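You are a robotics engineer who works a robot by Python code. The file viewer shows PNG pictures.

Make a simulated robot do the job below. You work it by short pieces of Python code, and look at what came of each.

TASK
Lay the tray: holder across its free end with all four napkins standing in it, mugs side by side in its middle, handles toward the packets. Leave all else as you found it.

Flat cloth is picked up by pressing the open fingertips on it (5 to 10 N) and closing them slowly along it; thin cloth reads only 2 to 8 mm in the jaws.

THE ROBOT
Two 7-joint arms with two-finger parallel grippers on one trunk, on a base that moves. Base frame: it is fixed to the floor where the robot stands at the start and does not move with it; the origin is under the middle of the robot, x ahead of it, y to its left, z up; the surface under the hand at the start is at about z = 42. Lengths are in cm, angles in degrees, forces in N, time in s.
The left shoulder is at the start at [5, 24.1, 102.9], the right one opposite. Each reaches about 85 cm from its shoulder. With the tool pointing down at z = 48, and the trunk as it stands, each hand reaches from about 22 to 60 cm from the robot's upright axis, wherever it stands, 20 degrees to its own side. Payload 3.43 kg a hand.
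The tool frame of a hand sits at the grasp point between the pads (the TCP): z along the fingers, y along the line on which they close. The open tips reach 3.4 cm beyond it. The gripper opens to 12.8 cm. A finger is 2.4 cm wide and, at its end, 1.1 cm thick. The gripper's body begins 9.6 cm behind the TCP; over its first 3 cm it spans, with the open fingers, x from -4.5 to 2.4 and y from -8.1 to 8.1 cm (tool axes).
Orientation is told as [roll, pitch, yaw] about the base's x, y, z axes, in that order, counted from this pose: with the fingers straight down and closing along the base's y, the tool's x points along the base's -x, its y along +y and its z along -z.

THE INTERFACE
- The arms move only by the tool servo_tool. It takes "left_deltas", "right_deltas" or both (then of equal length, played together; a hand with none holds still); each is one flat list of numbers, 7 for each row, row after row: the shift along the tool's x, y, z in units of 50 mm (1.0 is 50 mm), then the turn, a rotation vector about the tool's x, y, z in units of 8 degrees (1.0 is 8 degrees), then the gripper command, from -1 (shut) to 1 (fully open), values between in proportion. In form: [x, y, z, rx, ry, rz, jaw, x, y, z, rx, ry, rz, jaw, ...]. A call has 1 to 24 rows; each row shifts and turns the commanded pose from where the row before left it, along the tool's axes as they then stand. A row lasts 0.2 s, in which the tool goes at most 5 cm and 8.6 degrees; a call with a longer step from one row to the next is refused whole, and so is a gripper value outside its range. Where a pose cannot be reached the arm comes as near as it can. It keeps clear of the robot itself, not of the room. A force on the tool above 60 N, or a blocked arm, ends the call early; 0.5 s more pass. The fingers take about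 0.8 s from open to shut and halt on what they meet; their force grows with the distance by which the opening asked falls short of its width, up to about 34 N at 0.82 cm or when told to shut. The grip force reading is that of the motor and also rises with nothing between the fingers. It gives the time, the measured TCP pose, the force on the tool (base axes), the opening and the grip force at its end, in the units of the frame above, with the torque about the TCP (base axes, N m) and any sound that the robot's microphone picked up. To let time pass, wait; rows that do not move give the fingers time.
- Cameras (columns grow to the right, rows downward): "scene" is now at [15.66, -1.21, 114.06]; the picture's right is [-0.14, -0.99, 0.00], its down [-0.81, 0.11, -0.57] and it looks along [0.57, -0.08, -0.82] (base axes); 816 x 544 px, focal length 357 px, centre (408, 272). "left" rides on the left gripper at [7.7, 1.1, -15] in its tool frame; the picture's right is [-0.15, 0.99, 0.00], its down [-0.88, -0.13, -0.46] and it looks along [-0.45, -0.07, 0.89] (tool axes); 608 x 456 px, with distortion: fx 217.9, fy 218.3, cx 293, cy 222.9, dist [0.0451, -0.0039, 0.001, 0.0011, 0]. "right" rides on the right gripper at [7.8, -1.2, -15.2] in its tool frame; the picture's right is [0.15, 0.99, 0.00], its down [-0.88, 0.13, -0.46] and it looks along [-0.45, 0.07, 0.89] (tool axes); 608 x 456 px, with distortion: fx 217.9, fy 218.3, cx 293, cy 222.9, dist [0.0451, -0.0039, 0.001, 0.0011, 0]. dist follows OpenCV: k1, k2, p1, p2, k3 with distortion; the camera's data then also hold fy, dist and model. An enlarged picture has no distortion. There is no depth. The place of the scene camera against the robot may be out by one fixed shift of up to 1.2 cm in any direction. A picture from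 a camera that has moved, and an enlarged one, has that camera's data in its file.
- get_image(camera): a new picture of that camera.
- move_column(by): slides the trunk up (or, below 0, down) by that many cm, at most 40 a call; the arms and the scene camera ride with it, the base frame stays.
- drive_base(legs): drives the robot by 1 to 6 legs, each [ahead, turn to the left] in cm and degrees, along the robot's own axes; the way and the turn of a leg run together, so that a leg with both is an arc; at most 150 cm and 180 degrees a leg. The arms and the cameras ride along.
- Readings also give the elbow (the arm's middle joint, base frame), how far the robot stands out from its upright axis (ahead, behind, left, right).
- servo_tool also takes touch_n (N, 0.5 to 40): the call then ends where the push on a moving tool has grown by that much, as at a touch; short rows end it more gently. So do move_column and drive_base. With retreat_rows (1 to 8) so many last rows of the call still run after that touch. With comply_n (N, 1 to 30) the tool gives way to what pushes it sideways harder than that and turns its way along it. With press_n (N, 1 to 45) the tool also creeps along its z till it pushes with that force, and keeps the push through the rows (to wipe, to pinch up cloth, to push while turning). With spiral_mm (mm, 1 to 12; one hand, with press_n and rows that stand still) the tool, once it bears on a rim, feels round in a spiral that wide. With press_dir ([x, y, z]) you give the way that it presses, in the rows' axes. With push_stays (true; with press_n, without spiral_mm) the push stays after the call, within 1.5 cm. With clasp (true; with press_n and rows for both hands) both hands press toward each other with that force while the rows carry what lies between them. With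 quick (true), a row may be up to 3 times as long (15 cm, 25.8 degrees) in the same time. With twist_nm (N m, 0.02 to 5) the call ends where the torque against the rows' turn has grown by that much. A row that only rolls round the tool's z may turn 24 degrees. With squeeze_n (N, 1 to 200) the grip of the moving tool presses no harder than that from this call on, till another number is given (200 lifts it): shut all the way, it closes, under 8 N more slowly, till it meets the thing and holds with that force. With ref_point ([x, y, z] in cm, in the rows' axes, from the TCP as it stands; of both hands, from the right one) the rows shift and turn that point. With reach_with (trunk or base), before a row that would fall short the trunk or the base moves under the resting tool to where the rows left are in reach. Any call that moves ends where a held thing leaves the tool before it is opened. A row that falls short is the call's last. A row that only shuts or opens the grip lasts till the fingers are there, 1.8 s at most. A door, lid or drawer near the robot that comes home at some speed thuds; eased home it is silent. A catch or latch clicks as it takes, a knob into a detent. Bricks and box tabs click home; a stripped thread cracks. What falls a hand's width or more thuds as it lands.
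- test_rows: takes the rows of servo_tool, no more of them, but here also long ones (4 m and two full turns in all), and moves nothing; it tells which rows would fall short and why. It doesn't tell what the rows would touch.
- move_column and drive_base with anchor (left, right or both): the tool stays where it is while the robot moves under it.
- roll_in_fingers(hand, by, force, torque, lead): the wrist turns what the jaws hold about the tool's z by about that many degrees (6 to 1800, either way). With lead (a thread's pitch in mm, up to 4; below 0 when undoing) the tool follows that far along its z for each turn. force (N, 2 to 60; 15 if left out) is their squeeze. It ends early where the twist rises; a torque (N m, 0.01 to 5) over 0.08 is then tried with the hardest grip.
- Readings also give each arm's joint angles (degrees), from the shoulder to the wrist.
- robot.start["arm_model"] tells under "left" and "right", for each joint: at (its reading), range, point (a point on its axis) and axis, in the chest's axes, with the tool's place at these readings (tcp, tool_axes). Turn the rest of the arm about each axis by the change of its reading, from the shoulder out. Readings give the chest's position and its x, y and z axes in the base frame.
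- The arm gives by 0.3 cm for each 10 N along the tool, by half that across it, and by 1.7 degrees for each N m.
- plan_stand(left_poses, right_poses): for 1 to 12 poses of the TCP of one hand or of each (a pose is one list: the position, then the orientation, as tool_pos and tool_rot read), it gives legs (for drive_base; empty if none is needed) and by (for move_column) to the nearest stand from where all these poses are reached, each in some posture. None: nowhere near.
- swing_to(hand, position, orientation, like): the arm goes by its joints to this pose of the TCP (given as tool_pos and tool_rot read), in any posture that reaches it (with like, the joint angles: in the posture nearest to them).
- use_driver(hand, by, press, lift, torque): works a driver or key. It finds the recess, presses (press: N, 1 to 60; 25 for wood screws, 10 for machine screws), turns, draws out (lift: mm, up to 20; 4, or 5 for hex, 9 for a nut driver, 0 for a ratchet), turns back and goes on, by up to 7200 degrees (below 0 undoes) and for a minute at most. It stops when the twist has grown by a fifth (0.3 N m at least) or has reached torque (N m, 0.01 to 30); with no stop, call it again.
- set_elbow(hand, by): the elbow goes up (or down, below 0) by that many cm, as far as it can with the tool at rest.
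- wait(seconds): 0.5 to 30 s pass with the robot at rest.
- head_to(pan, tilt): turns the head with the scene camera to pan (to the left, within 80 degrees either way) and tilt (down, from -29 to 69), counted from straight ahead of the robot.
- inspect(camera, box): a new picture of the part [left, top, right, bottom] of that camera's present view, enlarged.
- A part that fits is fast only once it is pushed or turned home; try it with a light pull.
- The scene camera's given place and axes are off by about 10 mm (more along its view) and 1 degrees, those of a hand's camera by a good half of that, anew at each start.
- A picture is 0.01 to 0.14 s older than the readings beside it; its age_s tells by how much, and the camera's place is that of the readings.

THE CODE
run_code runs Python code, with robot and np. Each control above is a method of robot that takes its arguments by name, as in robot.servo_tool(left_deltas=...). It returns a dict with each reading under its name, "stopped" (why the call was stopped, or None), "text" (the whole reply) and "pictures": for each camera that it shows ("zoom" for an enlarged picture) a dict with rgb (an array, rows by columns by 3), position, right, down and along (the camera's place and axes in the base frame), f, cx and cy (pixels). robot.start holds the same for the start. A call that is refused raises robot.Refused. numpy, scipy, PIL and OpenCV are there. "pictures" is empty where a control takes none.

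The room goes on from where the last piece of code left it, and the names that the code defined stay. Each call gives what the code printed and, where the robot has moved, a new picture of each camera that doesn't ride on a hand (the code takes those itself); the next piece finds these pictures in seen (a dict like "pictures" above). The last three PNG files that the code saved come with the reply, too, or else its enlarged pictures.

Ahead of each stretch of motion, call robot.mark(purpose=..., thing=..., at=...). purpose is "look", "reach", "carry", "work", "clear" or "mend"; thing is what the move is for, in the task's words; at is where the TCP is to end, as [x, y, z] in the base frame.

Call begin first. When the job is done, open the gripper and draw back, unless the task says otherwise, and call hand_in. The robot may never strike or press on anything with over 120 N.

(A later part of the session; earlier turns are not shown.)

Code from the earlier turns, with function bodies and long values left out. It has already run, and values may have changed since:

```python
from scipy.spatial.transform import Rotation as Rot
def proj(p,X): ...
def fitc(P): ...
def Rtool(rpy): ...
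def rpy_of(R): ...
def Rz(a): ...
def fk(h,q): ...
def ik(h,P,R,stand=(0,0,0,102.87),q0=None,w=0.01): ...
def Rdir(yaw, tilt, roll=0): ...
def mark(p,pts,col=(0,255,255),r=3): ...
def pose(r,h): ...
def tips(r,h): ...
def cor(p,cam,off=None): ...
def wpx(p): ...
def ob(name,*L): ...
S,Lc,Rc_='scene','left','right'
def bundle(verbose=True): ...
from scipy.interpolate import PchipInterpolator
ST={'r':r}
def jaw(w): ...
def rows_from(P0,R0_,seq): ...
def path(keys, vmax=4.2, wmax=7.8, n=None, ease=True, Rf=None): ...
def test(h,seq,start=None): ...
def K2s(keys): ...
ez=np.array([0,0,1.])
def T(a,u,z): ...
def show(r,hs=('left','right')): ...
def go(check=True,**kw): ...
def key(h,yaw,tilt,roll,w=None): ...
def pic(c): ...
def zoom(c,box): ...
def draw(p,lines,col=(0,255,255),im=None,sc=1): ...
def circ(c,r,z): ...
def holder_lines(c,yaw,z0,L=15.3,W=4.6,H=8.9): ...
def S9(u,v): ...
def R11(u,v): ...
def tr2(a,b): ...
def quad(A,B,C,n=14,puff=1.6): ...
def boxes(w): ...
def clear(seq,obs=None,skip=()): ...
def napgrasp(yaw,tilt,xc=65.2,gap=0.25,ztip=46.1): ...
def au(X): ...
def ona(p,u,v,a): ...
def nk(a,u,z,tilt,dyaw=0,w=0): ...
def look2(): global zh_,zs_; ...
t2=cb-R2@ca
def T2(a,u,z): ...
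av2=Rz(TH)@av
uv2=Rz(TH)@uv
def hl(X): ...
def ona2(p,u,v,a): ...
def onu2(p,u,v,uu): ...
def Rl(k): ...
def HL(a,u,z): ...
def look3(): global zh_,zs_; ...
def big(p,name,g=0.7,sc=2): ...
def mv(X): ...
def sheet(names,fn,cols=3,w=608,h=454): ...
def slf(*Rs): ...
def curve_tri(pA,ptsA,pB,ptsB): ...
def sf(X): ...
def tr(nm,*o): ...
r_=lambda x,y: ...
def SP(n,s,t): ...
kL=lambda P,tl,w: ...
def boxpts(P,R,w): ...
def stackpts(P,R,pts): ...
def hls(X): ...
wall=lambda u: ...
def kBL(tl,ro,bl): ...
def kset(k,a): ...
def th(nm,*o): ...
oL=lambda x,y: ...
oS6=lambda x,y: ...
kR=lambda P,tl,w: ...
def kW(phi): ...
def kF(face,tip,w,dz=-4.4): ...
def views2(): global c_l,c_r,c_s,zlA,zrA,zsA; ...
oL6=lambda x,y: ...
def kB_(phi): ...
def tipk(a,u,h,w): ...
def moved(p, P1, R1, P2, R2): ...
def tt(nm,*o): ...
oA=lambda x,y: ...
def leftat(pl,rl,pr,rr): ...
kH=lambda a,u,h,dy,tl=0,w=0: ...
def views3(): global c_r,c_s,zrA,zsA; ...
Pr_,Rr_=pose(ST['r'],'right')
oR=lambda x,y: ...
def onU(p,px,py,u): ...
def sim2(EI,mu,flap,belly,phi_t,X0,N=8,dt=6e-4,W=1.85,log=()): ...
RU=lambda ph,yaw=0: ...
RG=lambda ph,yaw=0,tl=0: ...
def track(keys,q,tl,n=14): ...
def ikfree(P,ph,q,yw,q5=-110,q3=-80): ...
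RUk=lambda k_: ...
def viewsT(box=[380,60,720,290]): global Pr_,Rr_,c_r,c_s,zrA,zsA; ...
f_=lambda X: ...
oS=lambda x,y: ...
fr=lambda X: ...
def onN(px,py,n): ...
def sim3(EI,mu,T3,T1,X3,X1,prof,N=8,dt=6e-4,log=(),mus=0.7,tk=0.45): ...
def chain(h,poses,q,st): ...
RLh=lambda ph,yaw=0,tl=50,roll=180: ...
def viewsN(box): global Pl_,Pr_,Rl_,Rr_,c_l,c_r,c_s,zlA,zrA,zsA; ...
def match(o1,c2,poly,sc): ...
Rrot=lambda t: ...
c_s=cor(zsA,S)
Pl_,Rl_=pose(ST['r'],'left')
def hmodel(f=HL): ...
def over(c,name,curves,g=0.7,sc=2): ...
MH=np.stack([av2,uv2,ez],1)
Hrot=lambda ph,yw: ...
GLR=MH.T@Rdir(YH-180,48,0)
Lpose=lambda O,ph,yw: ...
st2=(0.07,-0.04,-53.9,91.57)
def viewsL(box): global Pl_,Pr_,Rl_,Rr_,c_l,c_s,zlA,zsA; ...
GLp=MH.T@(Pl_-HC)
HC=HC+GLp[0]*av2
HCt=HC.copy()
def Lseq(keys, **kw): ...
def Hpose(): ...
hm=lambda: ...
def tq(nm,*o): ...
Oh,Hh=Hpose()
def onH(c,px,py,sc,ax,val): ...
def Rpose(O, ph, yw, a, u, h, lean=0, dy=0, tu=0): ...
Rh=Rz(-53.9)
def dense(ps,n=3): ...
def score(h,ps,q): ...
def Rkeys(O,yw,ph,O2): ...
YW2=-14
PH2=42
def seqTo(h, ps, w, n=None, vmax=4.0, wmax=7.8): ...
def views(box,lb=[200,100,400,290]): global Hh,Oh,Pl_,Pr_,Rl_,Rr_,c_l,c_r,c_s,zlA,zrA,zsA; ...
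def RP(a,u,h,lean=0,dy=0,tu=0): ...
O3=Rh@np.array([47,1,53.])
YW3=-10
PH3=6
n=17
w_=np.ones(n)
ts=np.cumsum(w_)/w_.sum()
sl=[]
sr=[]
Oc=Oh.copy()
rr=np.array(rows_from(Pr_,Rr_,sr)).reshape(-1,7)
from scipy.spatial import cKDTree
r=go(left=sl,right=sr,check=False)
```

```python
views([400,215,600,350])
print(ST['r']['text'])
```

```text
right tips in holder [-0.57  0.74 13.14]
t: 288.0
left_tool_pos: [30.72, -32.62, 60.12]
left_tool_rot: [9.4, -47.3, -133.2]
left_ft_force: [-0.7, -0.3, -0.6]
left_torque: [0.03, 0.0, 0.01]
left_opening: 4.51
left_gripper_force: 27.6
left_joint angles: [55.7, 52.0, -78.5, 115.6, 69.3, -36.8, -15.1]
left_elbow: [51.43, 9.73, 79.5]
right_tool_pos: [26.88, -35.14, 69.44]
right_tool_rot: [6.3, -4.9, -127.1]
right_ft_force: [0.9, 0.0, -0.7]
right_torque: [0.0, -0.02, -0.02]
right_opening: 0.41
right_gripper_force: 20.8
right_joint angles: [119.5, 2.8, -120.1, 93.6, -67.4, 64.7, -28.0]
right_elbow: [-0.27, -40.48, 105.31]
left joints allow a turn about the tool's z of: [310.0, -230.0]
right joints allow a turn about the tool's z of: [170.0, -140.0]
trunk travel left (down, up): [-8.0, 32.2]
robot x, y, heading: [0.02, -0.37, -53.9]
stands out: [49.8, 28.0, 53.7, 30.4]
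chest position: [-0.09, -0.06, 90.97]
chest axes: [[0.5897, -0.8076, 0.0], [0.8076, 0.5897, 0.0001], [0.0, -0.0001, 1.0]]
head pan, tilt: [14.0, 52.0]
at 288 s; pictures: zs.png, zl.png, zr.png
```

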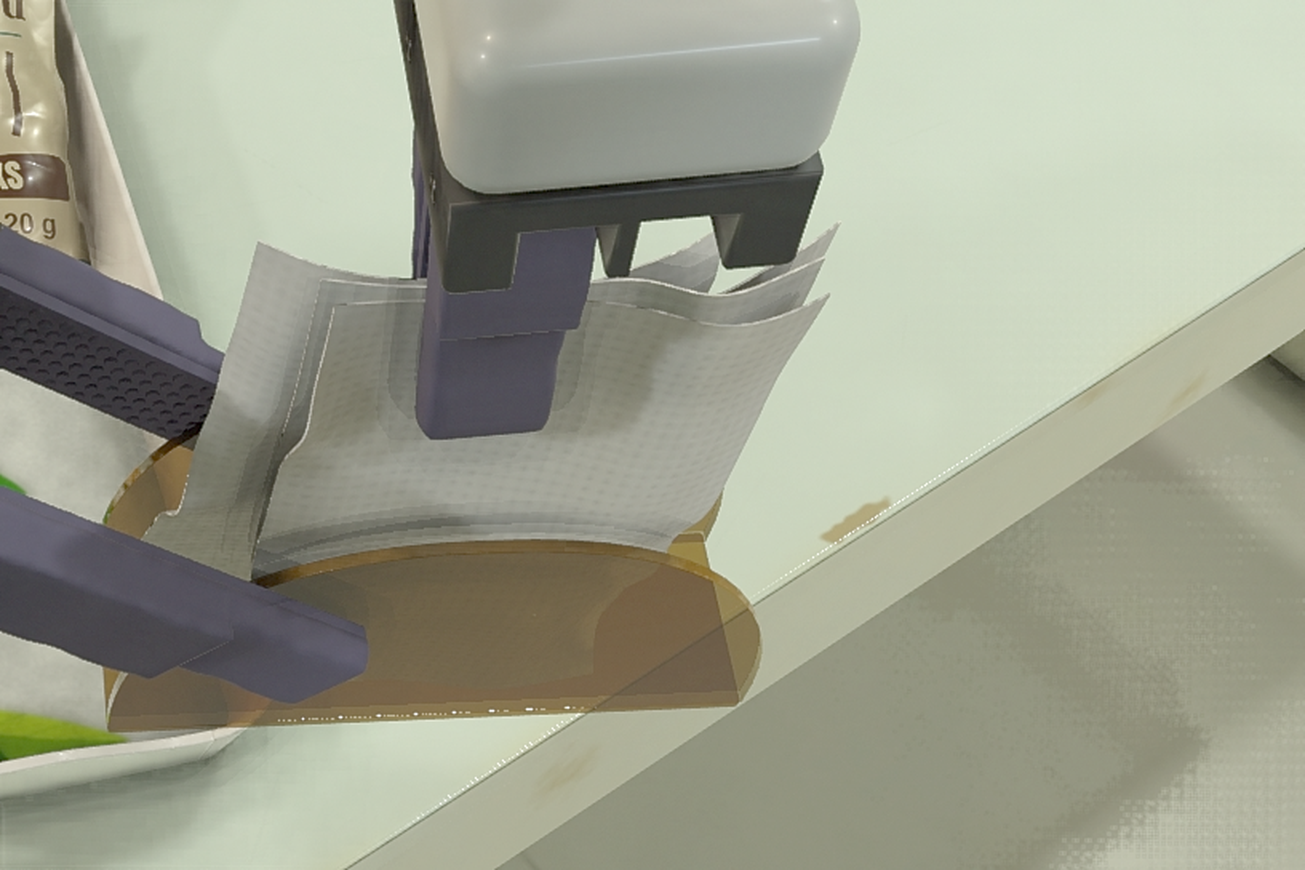

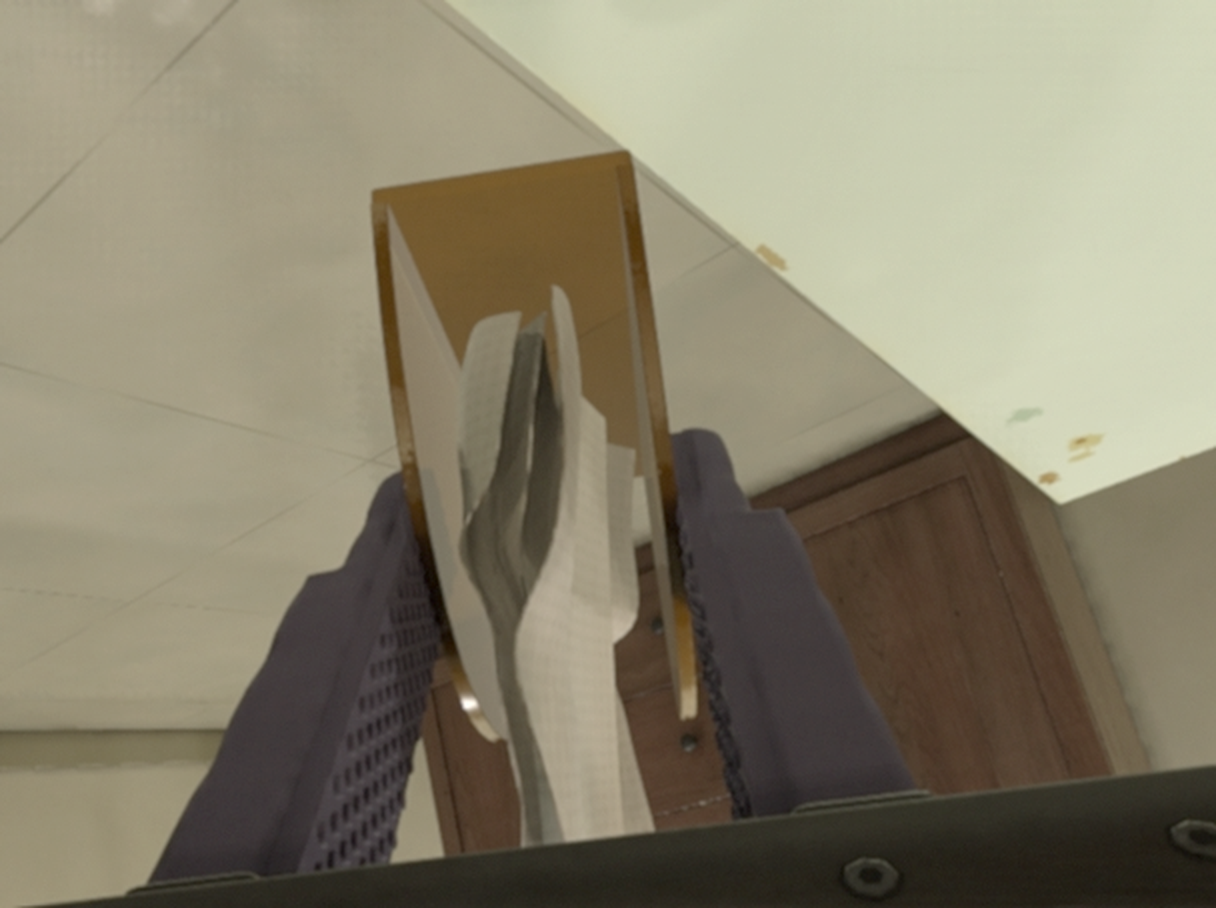

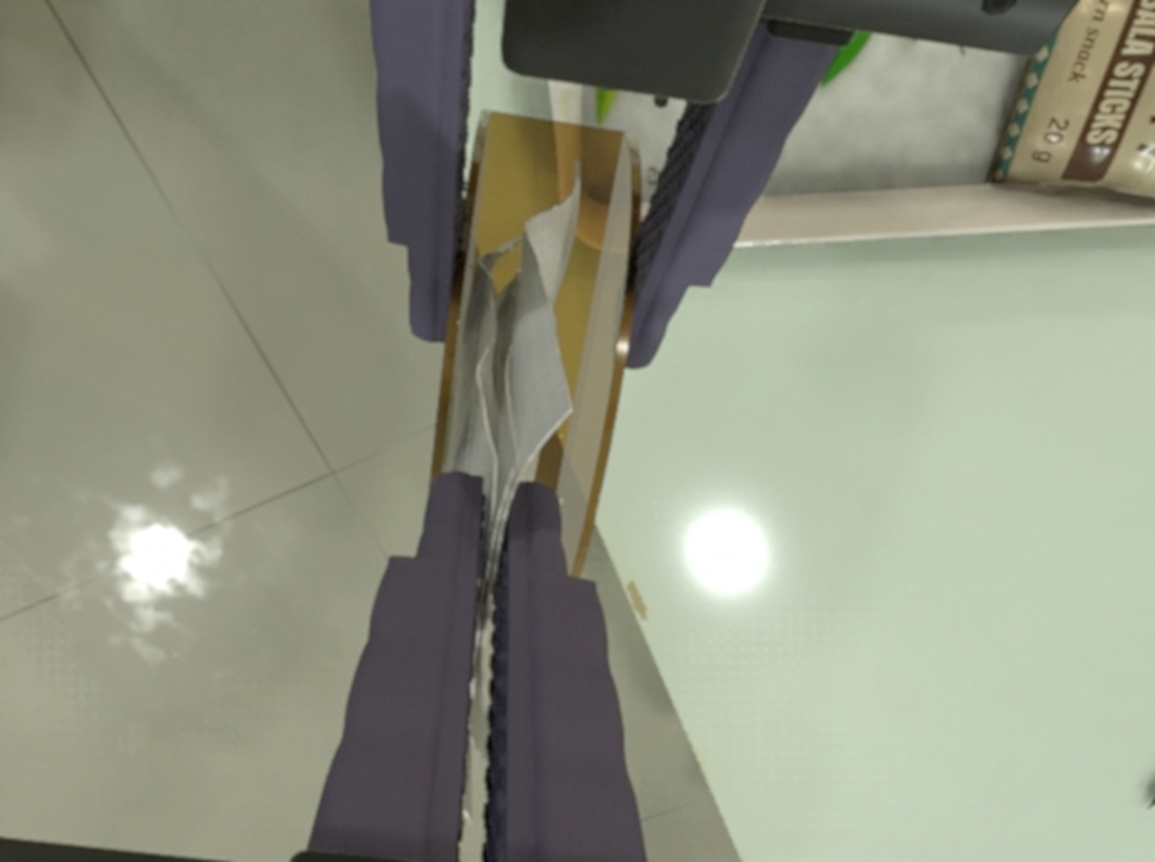

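```python
hm=hmodel(lambda a,u,z:Oh+Hh@np.array([a,u,z]))
over(c_s,'o1.png',hm,0.7,1.4)
zt=zoom('scene',[150,120,600,420]); ct=cor(zt,S)
hm2=hmodel(lambda a,u,z:HCt+MH@np.array([a,u,z]))
tr=[np.array([T2(46.9,-11.6,42.1),T2(78.7,-11.6,42.1),T2(78.7,9.36,42.1),T2(46.9,9.36,42.1),T2(46.9,-11.6,42.1)])]
over(ct,'o2.png',hm2+tr,0.7,1.5)
print([wall(u) for u in (0,3,5,6,7)],MH.round(3),av2,uv2)
print(Rot.from_matrix(Hrot(PH3,YW3).T@Hh).as_rotvec(degrees=True).round(2))
```

```text
Traceback (most recent call last):
  File "code184", line 5, in <module>
    tr=[np.array([T2(46.9,-11.6,42.1),T2(78.7,-11.6,42.1),T2(78.7,9.36,42.1),T2(46.9,9.36,42.1),T2(46.9,-11.6,42.1)])]
                  ~~^^^^^^^^^^^^^^^^^
  File "code37", line 15, in T2
    def T2(a,u,z): p=T(a,u,0)[:2];return np.r_[R2@p+t2,z]
                                               ~~^~
ValueError: matmul: Input operand 1 has a mismatch in its core dimension 0, with gufunc signature (n?,k),(k,m?)->(n?,m?) (size 2 is different from 3)
at 288 s; pictures: o1.png
```

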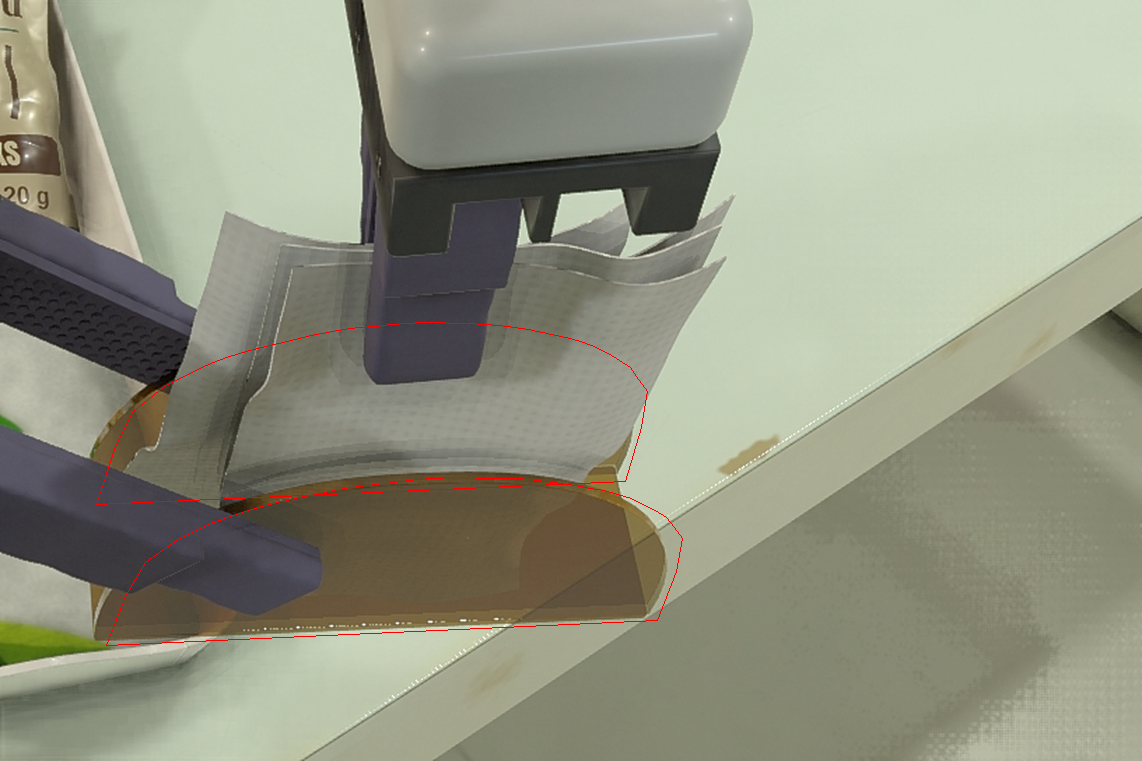

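```python
print(t2,av2,uv2,HC,HCt)
d0=(T(1,0,0)-T(0,0,0))[:2]; ang_=np.arctan2(av2[1],av2[0])-np.arctan2(d0[1],d0[0]); print(np.degrees(ang_))
RR2=np.array([[np.cos(ang_),-np.sin(ang_)],[np.sin(ang_),np.cos(ang_)]])
try:
    TO2=np.r_[RR2@T(0,0,0)[:2]+t2,0]; print(TO2,(HCt-TO2)@av2,(HCt-TO2)@uv2)
except Exception as e: print(e)
print([round(float(wall(u)),2) for u in (0,3,5,6,7)])
print(Rot.from_matrix(Hrot(PH3,YW3).T@Hh).as_rotvec(degrees=True).round(2))
```

```text
[-3.73030315 -5.74685468] [ 0.89528069 -0.44550251  0.        ] [0.44550251 0.89528069 0.        ] [ 41.36528668 -29.3821218   42.1       ] [ 41.36528668 -29.3821218   42.1       ]
4.5445065454097735
[-3.73030315 -5.74685468  0.        ] 50.90278159766673 -1.070000000000005
[9.19, 8.59, 7.56, 6.59, 4.94]
[ 0.33 -0.36  0.19]
at 288 s; pictures: none, as the robot has not moved
```

```python
def T2(a,u,z): return TO2+a*av2+u*uv2+z*ez
hm2=hmodel(lambda a,u,z:HCt+MH@np.array([a,u,z]))
tr=[np.array([T2(46.9,-11.6,42.1),T2(78.7,-11.6,42.1),T2(78.7,9.36,42.1),T2(46.9,9.36,42.1),T2(46.9,-11.6,42.1)])]
over(ct,'o2.png',hm2+tr,0.7,1.5)
def both(keys,n=None,**kw):
    # keys: holder x,y,z,ph,yw ; right tips a,u,h,lean,tu ; right opening
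    K=np.array(keys,float)
    L=np.array([Lpose(k_[:3],k_[3],k_[4])[0] for k_ in K]); Rr=np.array([Rpose(k_[:3],k_[3],k_[4],k_[5],k_[6],k_[7],k_[8],0,k_[9])[0] for k_ in K])
    d=np.maximum(np.maximum(np.linalg.norm(np.diff(L,axis=0),axis=1),np.linalg.norm(np.diff(Rr,axis=0),axis=1)),1.0); s=np.r_[0,np.cumsum(d)]
    f=PchipInterpolator(s,K); t=np.arange(1,n+1)/n; t=t*t*(3-2*t)*0.8+0.2*t
    Q=f(t*s[-1])
    return [(*Lpose(q[:3],q[3],q[4]),-1.0) for q in Q],[(*Rpose(q[:3],q[3],q[4],q[5],q[6],q[7],q[8],0,q[9]),jaw(q[10])) for q in Q]
g0=[-0.57,0.74,13.14,0,-5,0]
keys=[list(Oh)+[6,-10]+g0,list(HCt+[-3.0,-1.9,9.5])+[2,-3]+g0,list(HCt+[0,0,4.8])+[0,0]+g0,list(HCt+[0,0,0.6])+[0,0]+g0]
sl,sr=both(keys,n=16)
print(robot.test_rows(left_deltas=rows_from(*pose(ST['r'],'left'),sl),right_deltas=rows_from(*pose(ST['r'],'right'),sr))['text'])
print(clear(sl,skip=('holder',)),clear(sr,skip=('holder',)))
for (P,R,j) in sl: 
    H=R@GLR.T;O=P-H@GLp; print(hl(O),end=' ')
print(sr[0][0],pose(ST['r'],'right')[0],sr[-1][0],jaw(0))
```

```text
right hand would fall short: row 10, 11, 12, 16 (row 10: the arm would meet the robot's body; short by 2.1 cm and 1.0 degrees; no clear posture reaches the last pose from here; with reach_with the robot looks for a place from which the rows are in reach)
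{'packets': (14.87, 'tip+1', 15), 'rim': (3.72, 'fing-1', 15), 'table': (4.59, 'tip-1', 15), 'stool': (5.13, 'cam', 15), 'mugs': (16.24, 'cam', 13)} {'packets': (18.54, 'tip+1', 15), 'rim': (9.23, 'tip-1', 15), 'table': (13.74, 'tip-1', 15), 'stool': (24.38, 'tip-1', 15), 'mugs': (34.02, 'cam', 15)}
[ -7.89 -12.48  10.97] [ -7.34 -11.64  10.96] [ -6.62 -10.52  10.91] [-5.77 -9.22 10.81] [-4.86 -7.81 10.65] [-3.94 -6.37 10.41] [-3.04 -4.96 10.1 ] [-2.22 -3.65  9.72] [-1.45 -2.41  9.13] [-0.69 -1.15  7.77] [-0.15 -0.25  6.07] [-0.    0.    4.55] [-0.   0.   3.2] [-0.    0.    2.02] [-0.    0.    1.12] [-0.   0.   0.6] [ 27.53493126 -34.87389386  69.45523225] [ 26.88 -35.14  69.44] [ 41.31666409 -28.20037956  59.22706197] -1.0
at 288 s; pictures: scene, o2.png
```

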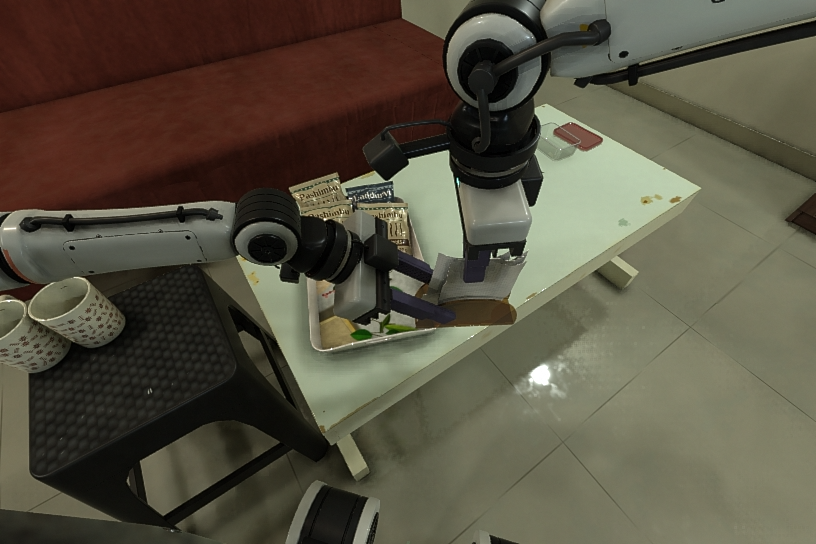

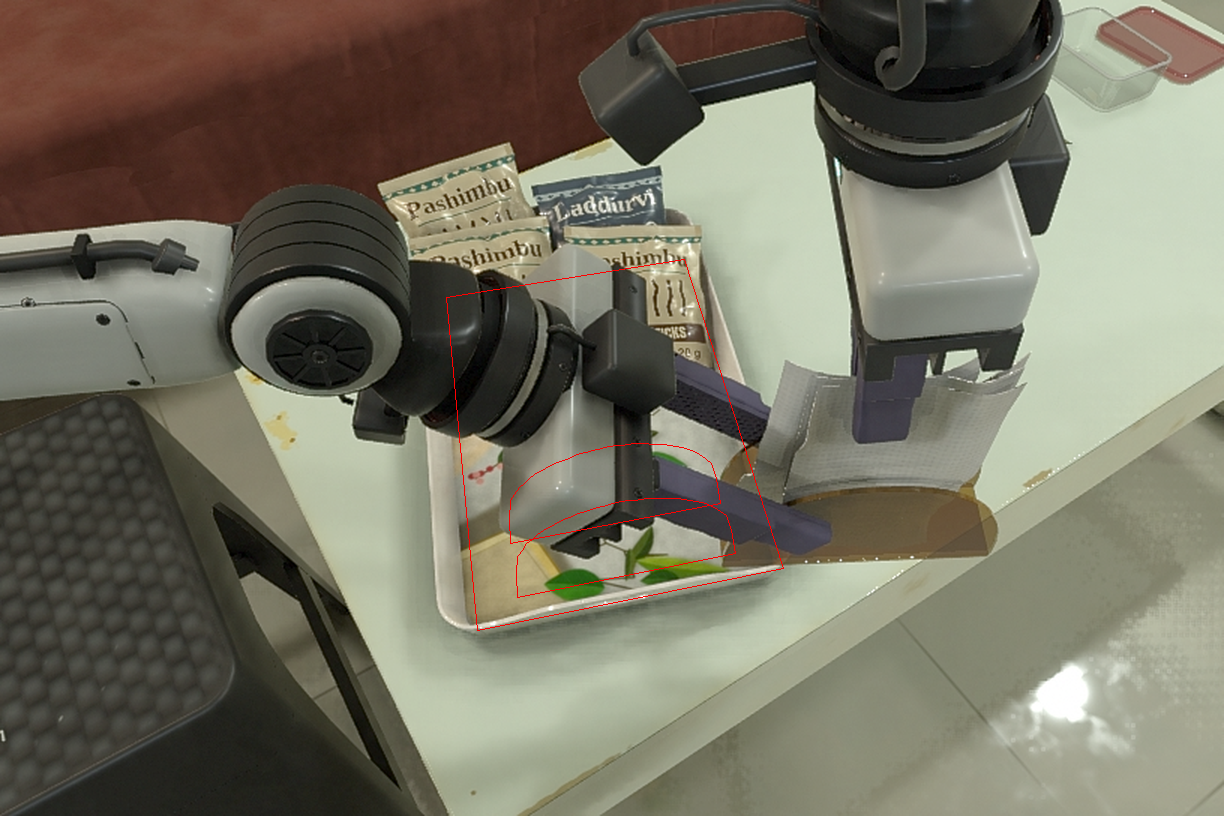

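```python
P1,R1=RP(-1.3,0.74,12.8,4,0,-5); P2_,R2_=RP(-2.9,0.74,12.55,12,0,-5)
robot.mark(purpose='carry',thing='napkins',at=P2_.round(1).tolist())
seq=seqTo('right',[(P1,R1),(P2_,R2_)],0,n=7)
r=go(right=seq)
views([400,215,600,350])
```

```text
t 289.8 stopped None chest [0.0, -0.04, 90.8] base [0.02, -0.37, -53.9]
right [24.23, -33.45, 68.63] [18.4, -4.6, -127.7] F [0.1, -0.4, 0.6] T [0.0, -0.01, 0.01] open 0.41 grip 20.9 q [127.8, 3.5, -125.0, 112.6, -83.2, 51.6, -5.8]
["right joints allow a turn about the tool's z of: [190.0, -160.0]"]
right tips in holder [-3.08  0.54 12.73]
at 290 s; pictures: scene, zs.png, zl.png, zr.png
```

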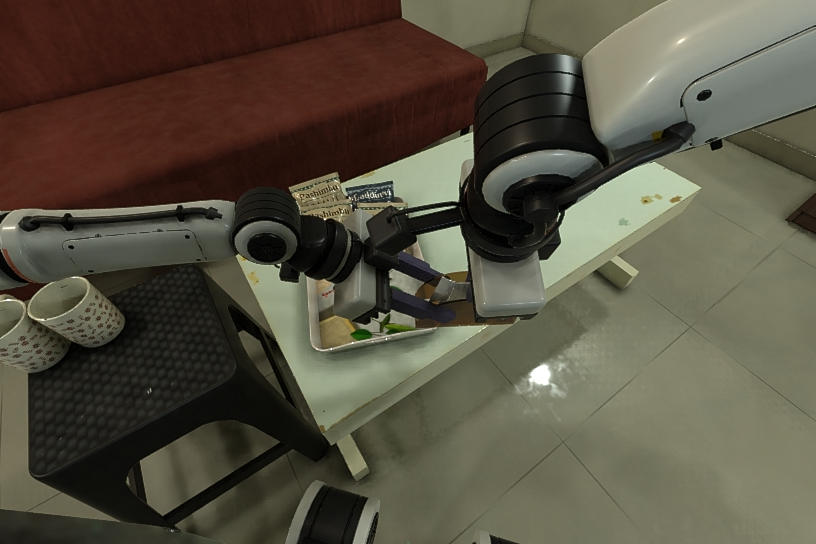

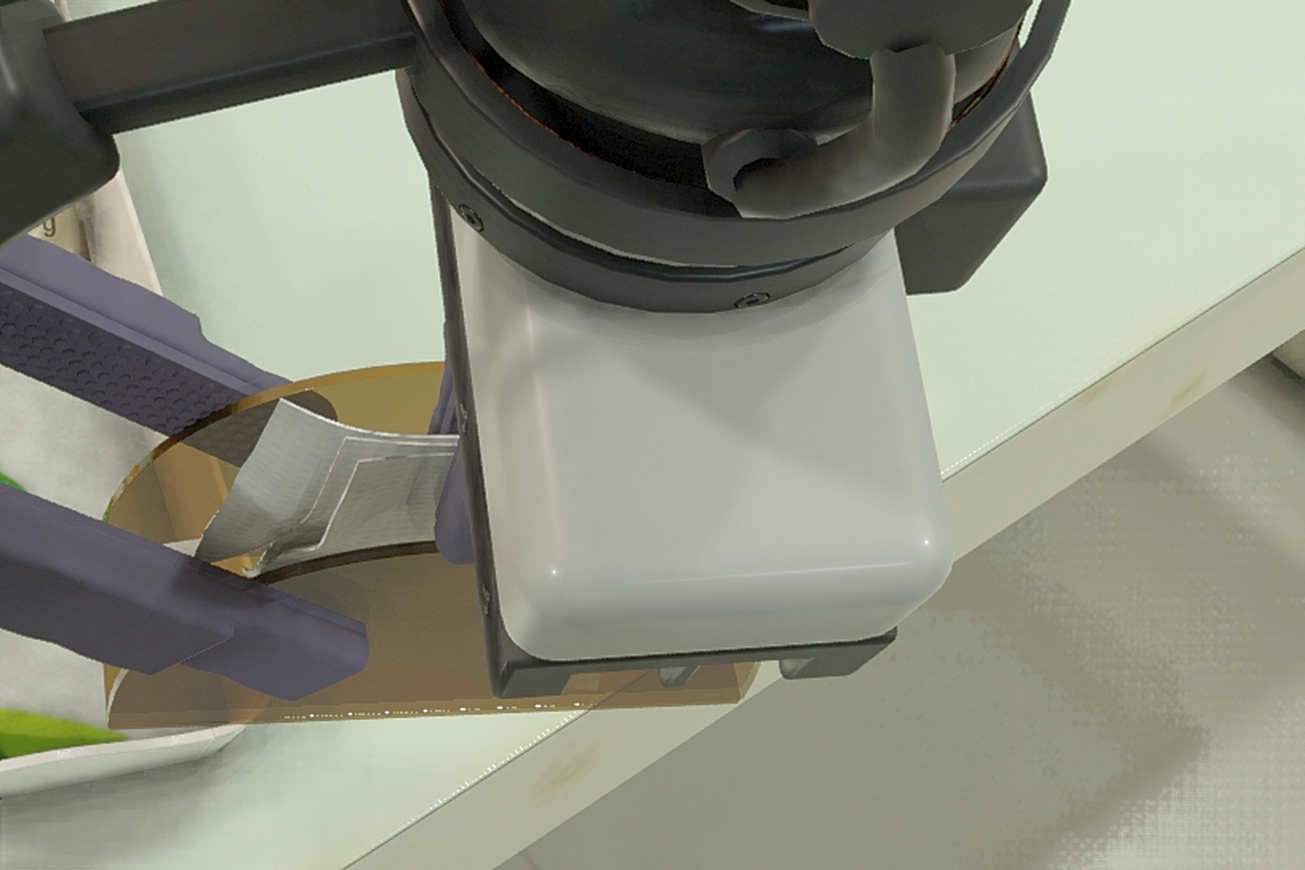

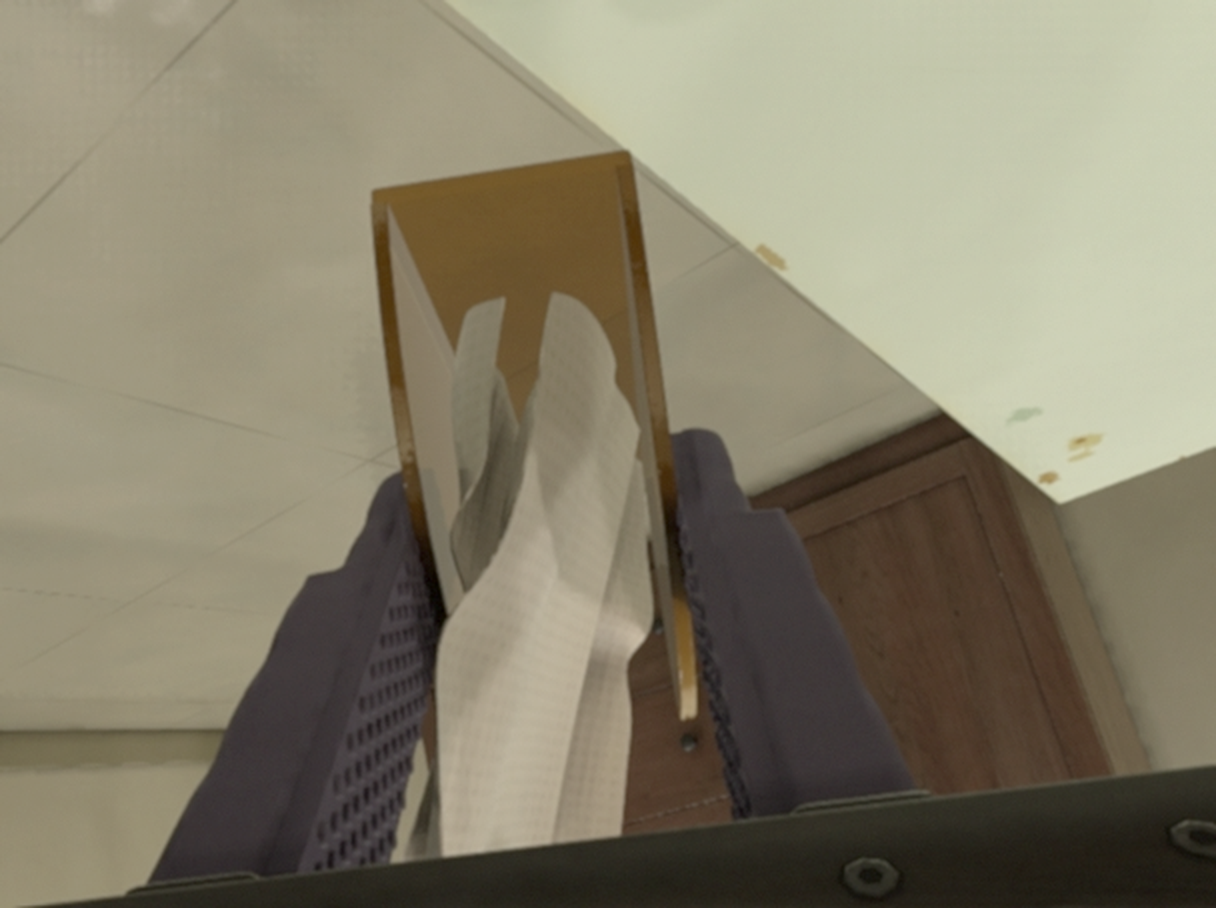

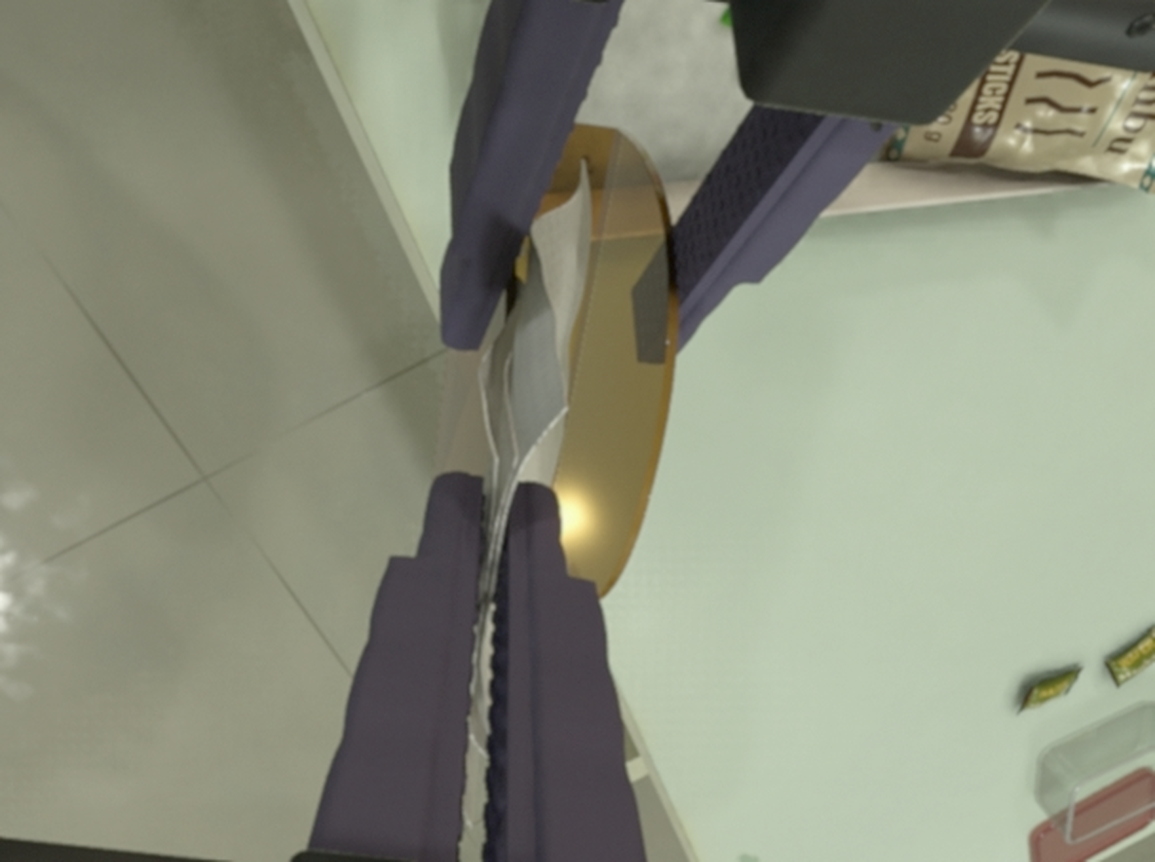

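```python
P,R=pose(ST['r'],'right')
robot.mark(purpose='clear',thing='napkins',at=P.round(1).tolist())
r=go(right=[(P,R,jaw(w)) for w in (0.9,1.2,1.5,1.5)])
views([400,215,600,350])
```

```text
t 291.4 stopped None chest [0.0, -0.04, 90.8] base [0.02, -0.37, -53.9]
right [24.24, -33.45, 68.6] [18.3, -4.6, -127.7] F [-0.4, 0.1, -0.2] T [-0.01, 0.0, 0.0] open 1.48 grip 0.0 q [127.8, 3.5, -124.9, 112.6, -83.1, 51.6, -5.9]
["right joints allow a turn about the tool's z of: [190.0, -160.0]"]
right tips in holder [-3.08  0.55 12.71]
at 292 s; pictures: scene, zs.png, zl.png, zr.png
```

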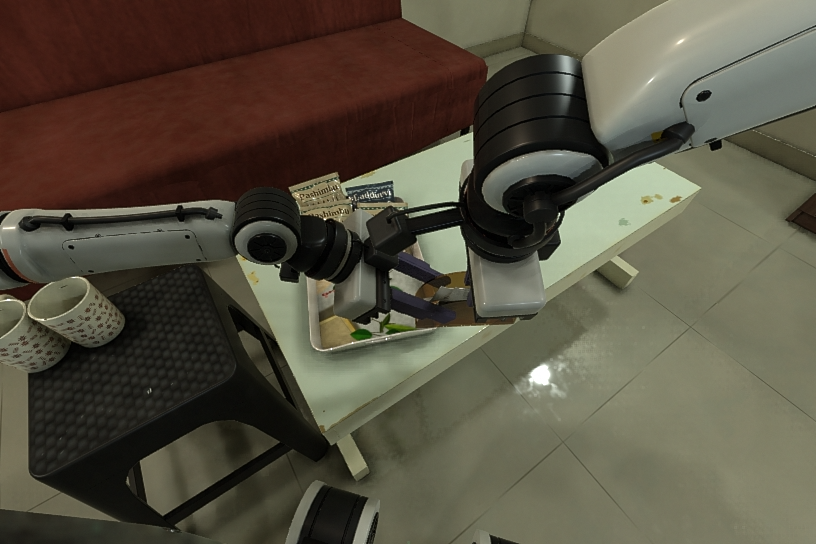

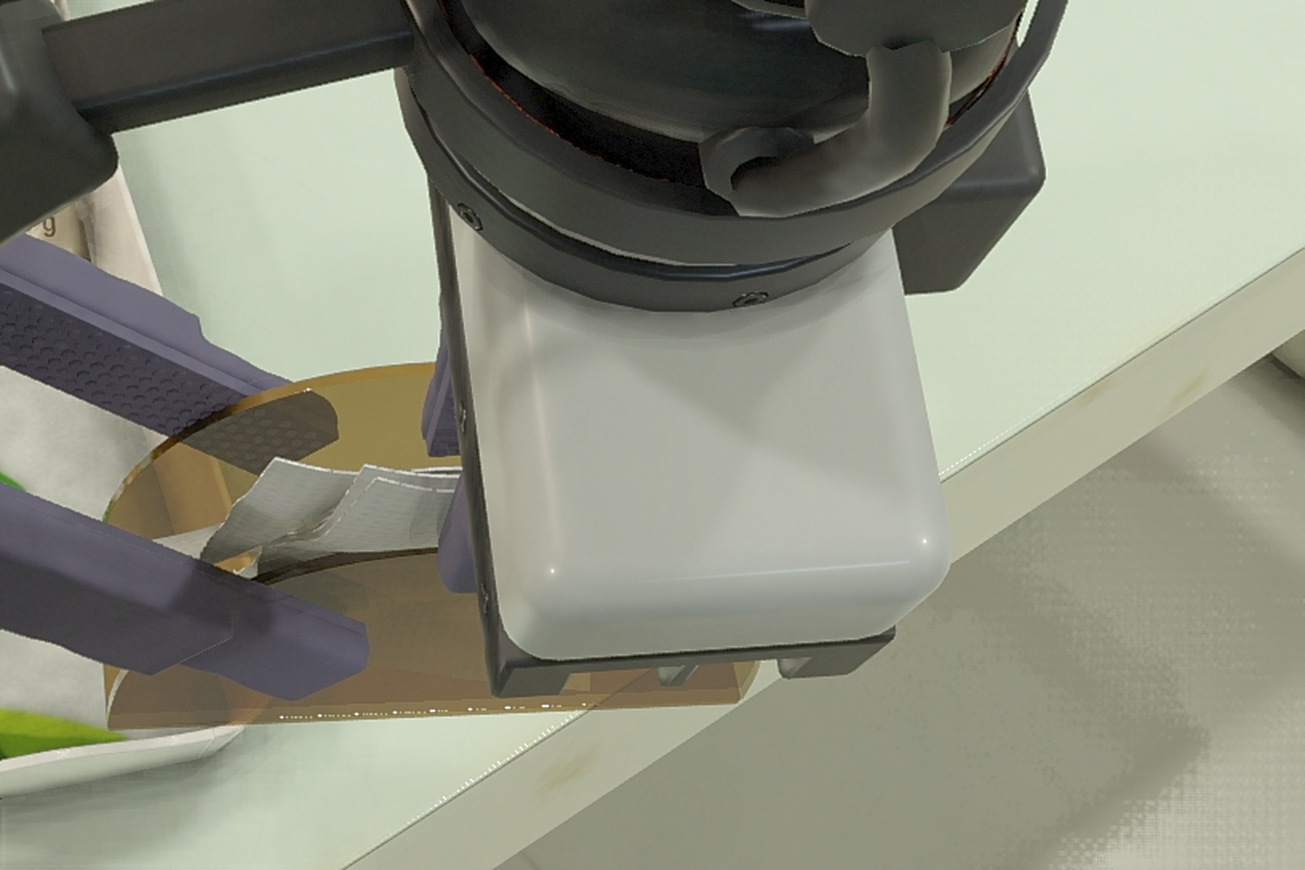

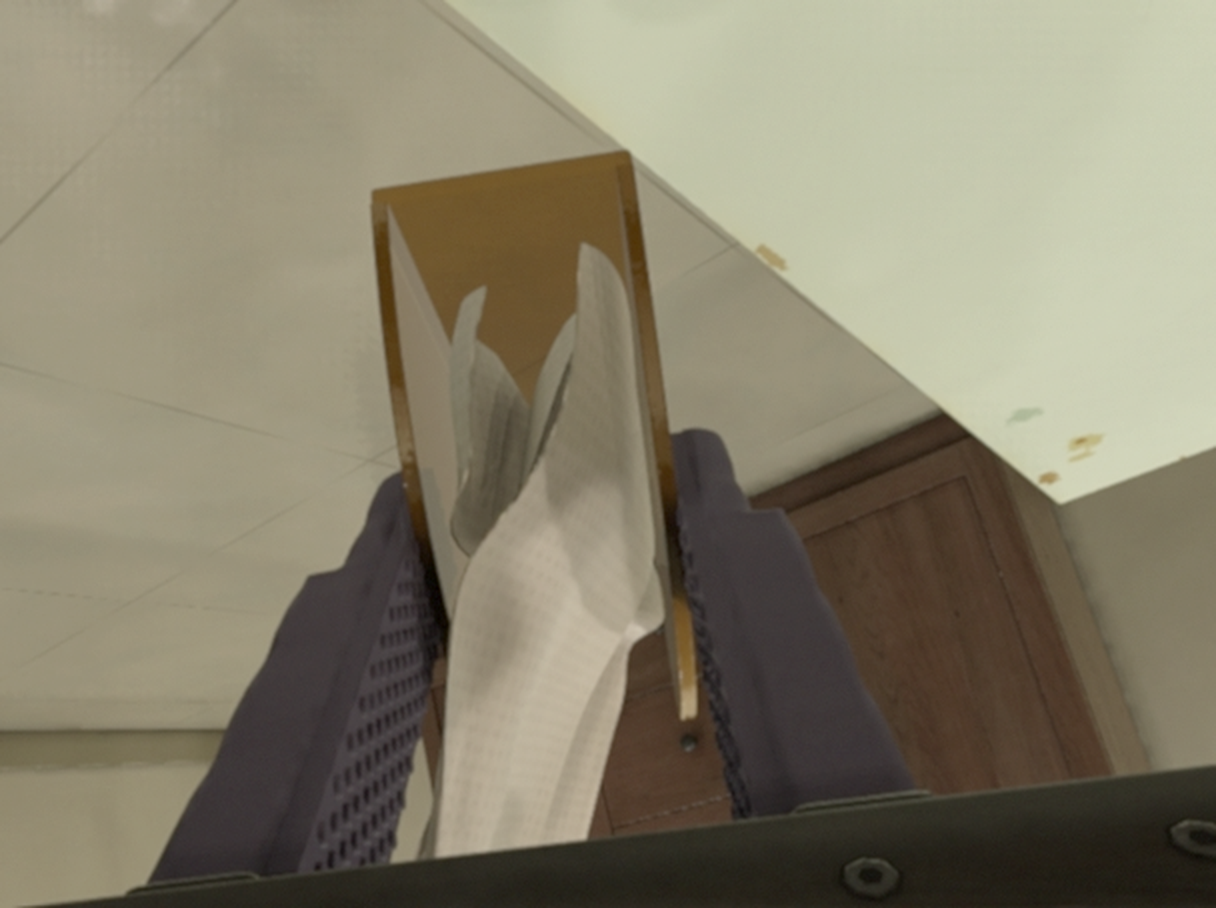

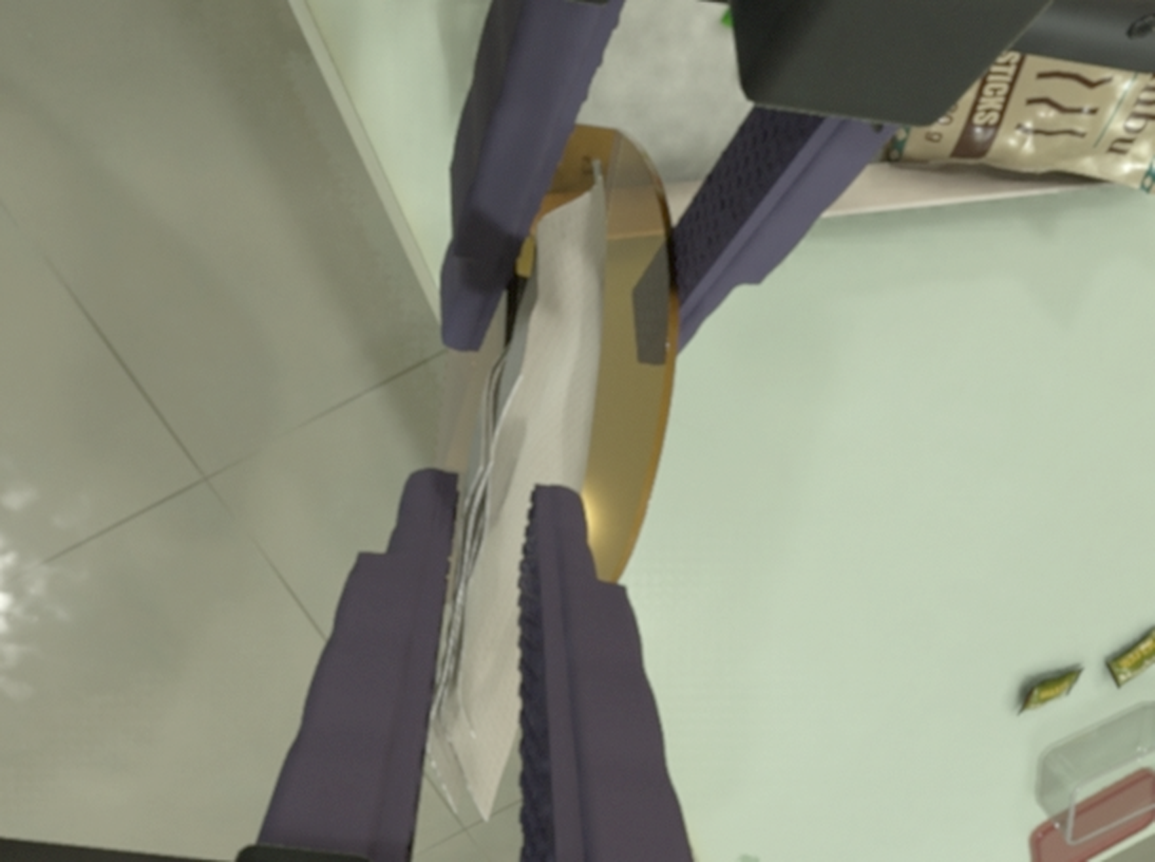

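```python
P,R=pose(ST['r'],'right')
r=go(right=[(P,R,jaw(w)) for w in (2.0,2.5,3.0,3.5,3.5)])
views([400,215,600,350])
```

```text
t 293.1 stopped None chest [0.0, -0.04, 90.8] base [0.02, -0.37, -53.9]
right [24.18, -33.39, 68.68] [18.3, -4.6, -127.7] F [-0.3, -0.3, 0.5] T [0.02, 0.0, 0.01] open 3.5 grip 0.0 q [127.8, 3.5, -124.9, 112.8, -83.2, 51.6, -5.8]
["right joints allow a turn about the tool's z of: [190.0, -160.0]"]
right tips in holder [-3.15  0.56 12.8 ]
at 293 s; pictures: scene, zs.png, zl.png, zr.png
```

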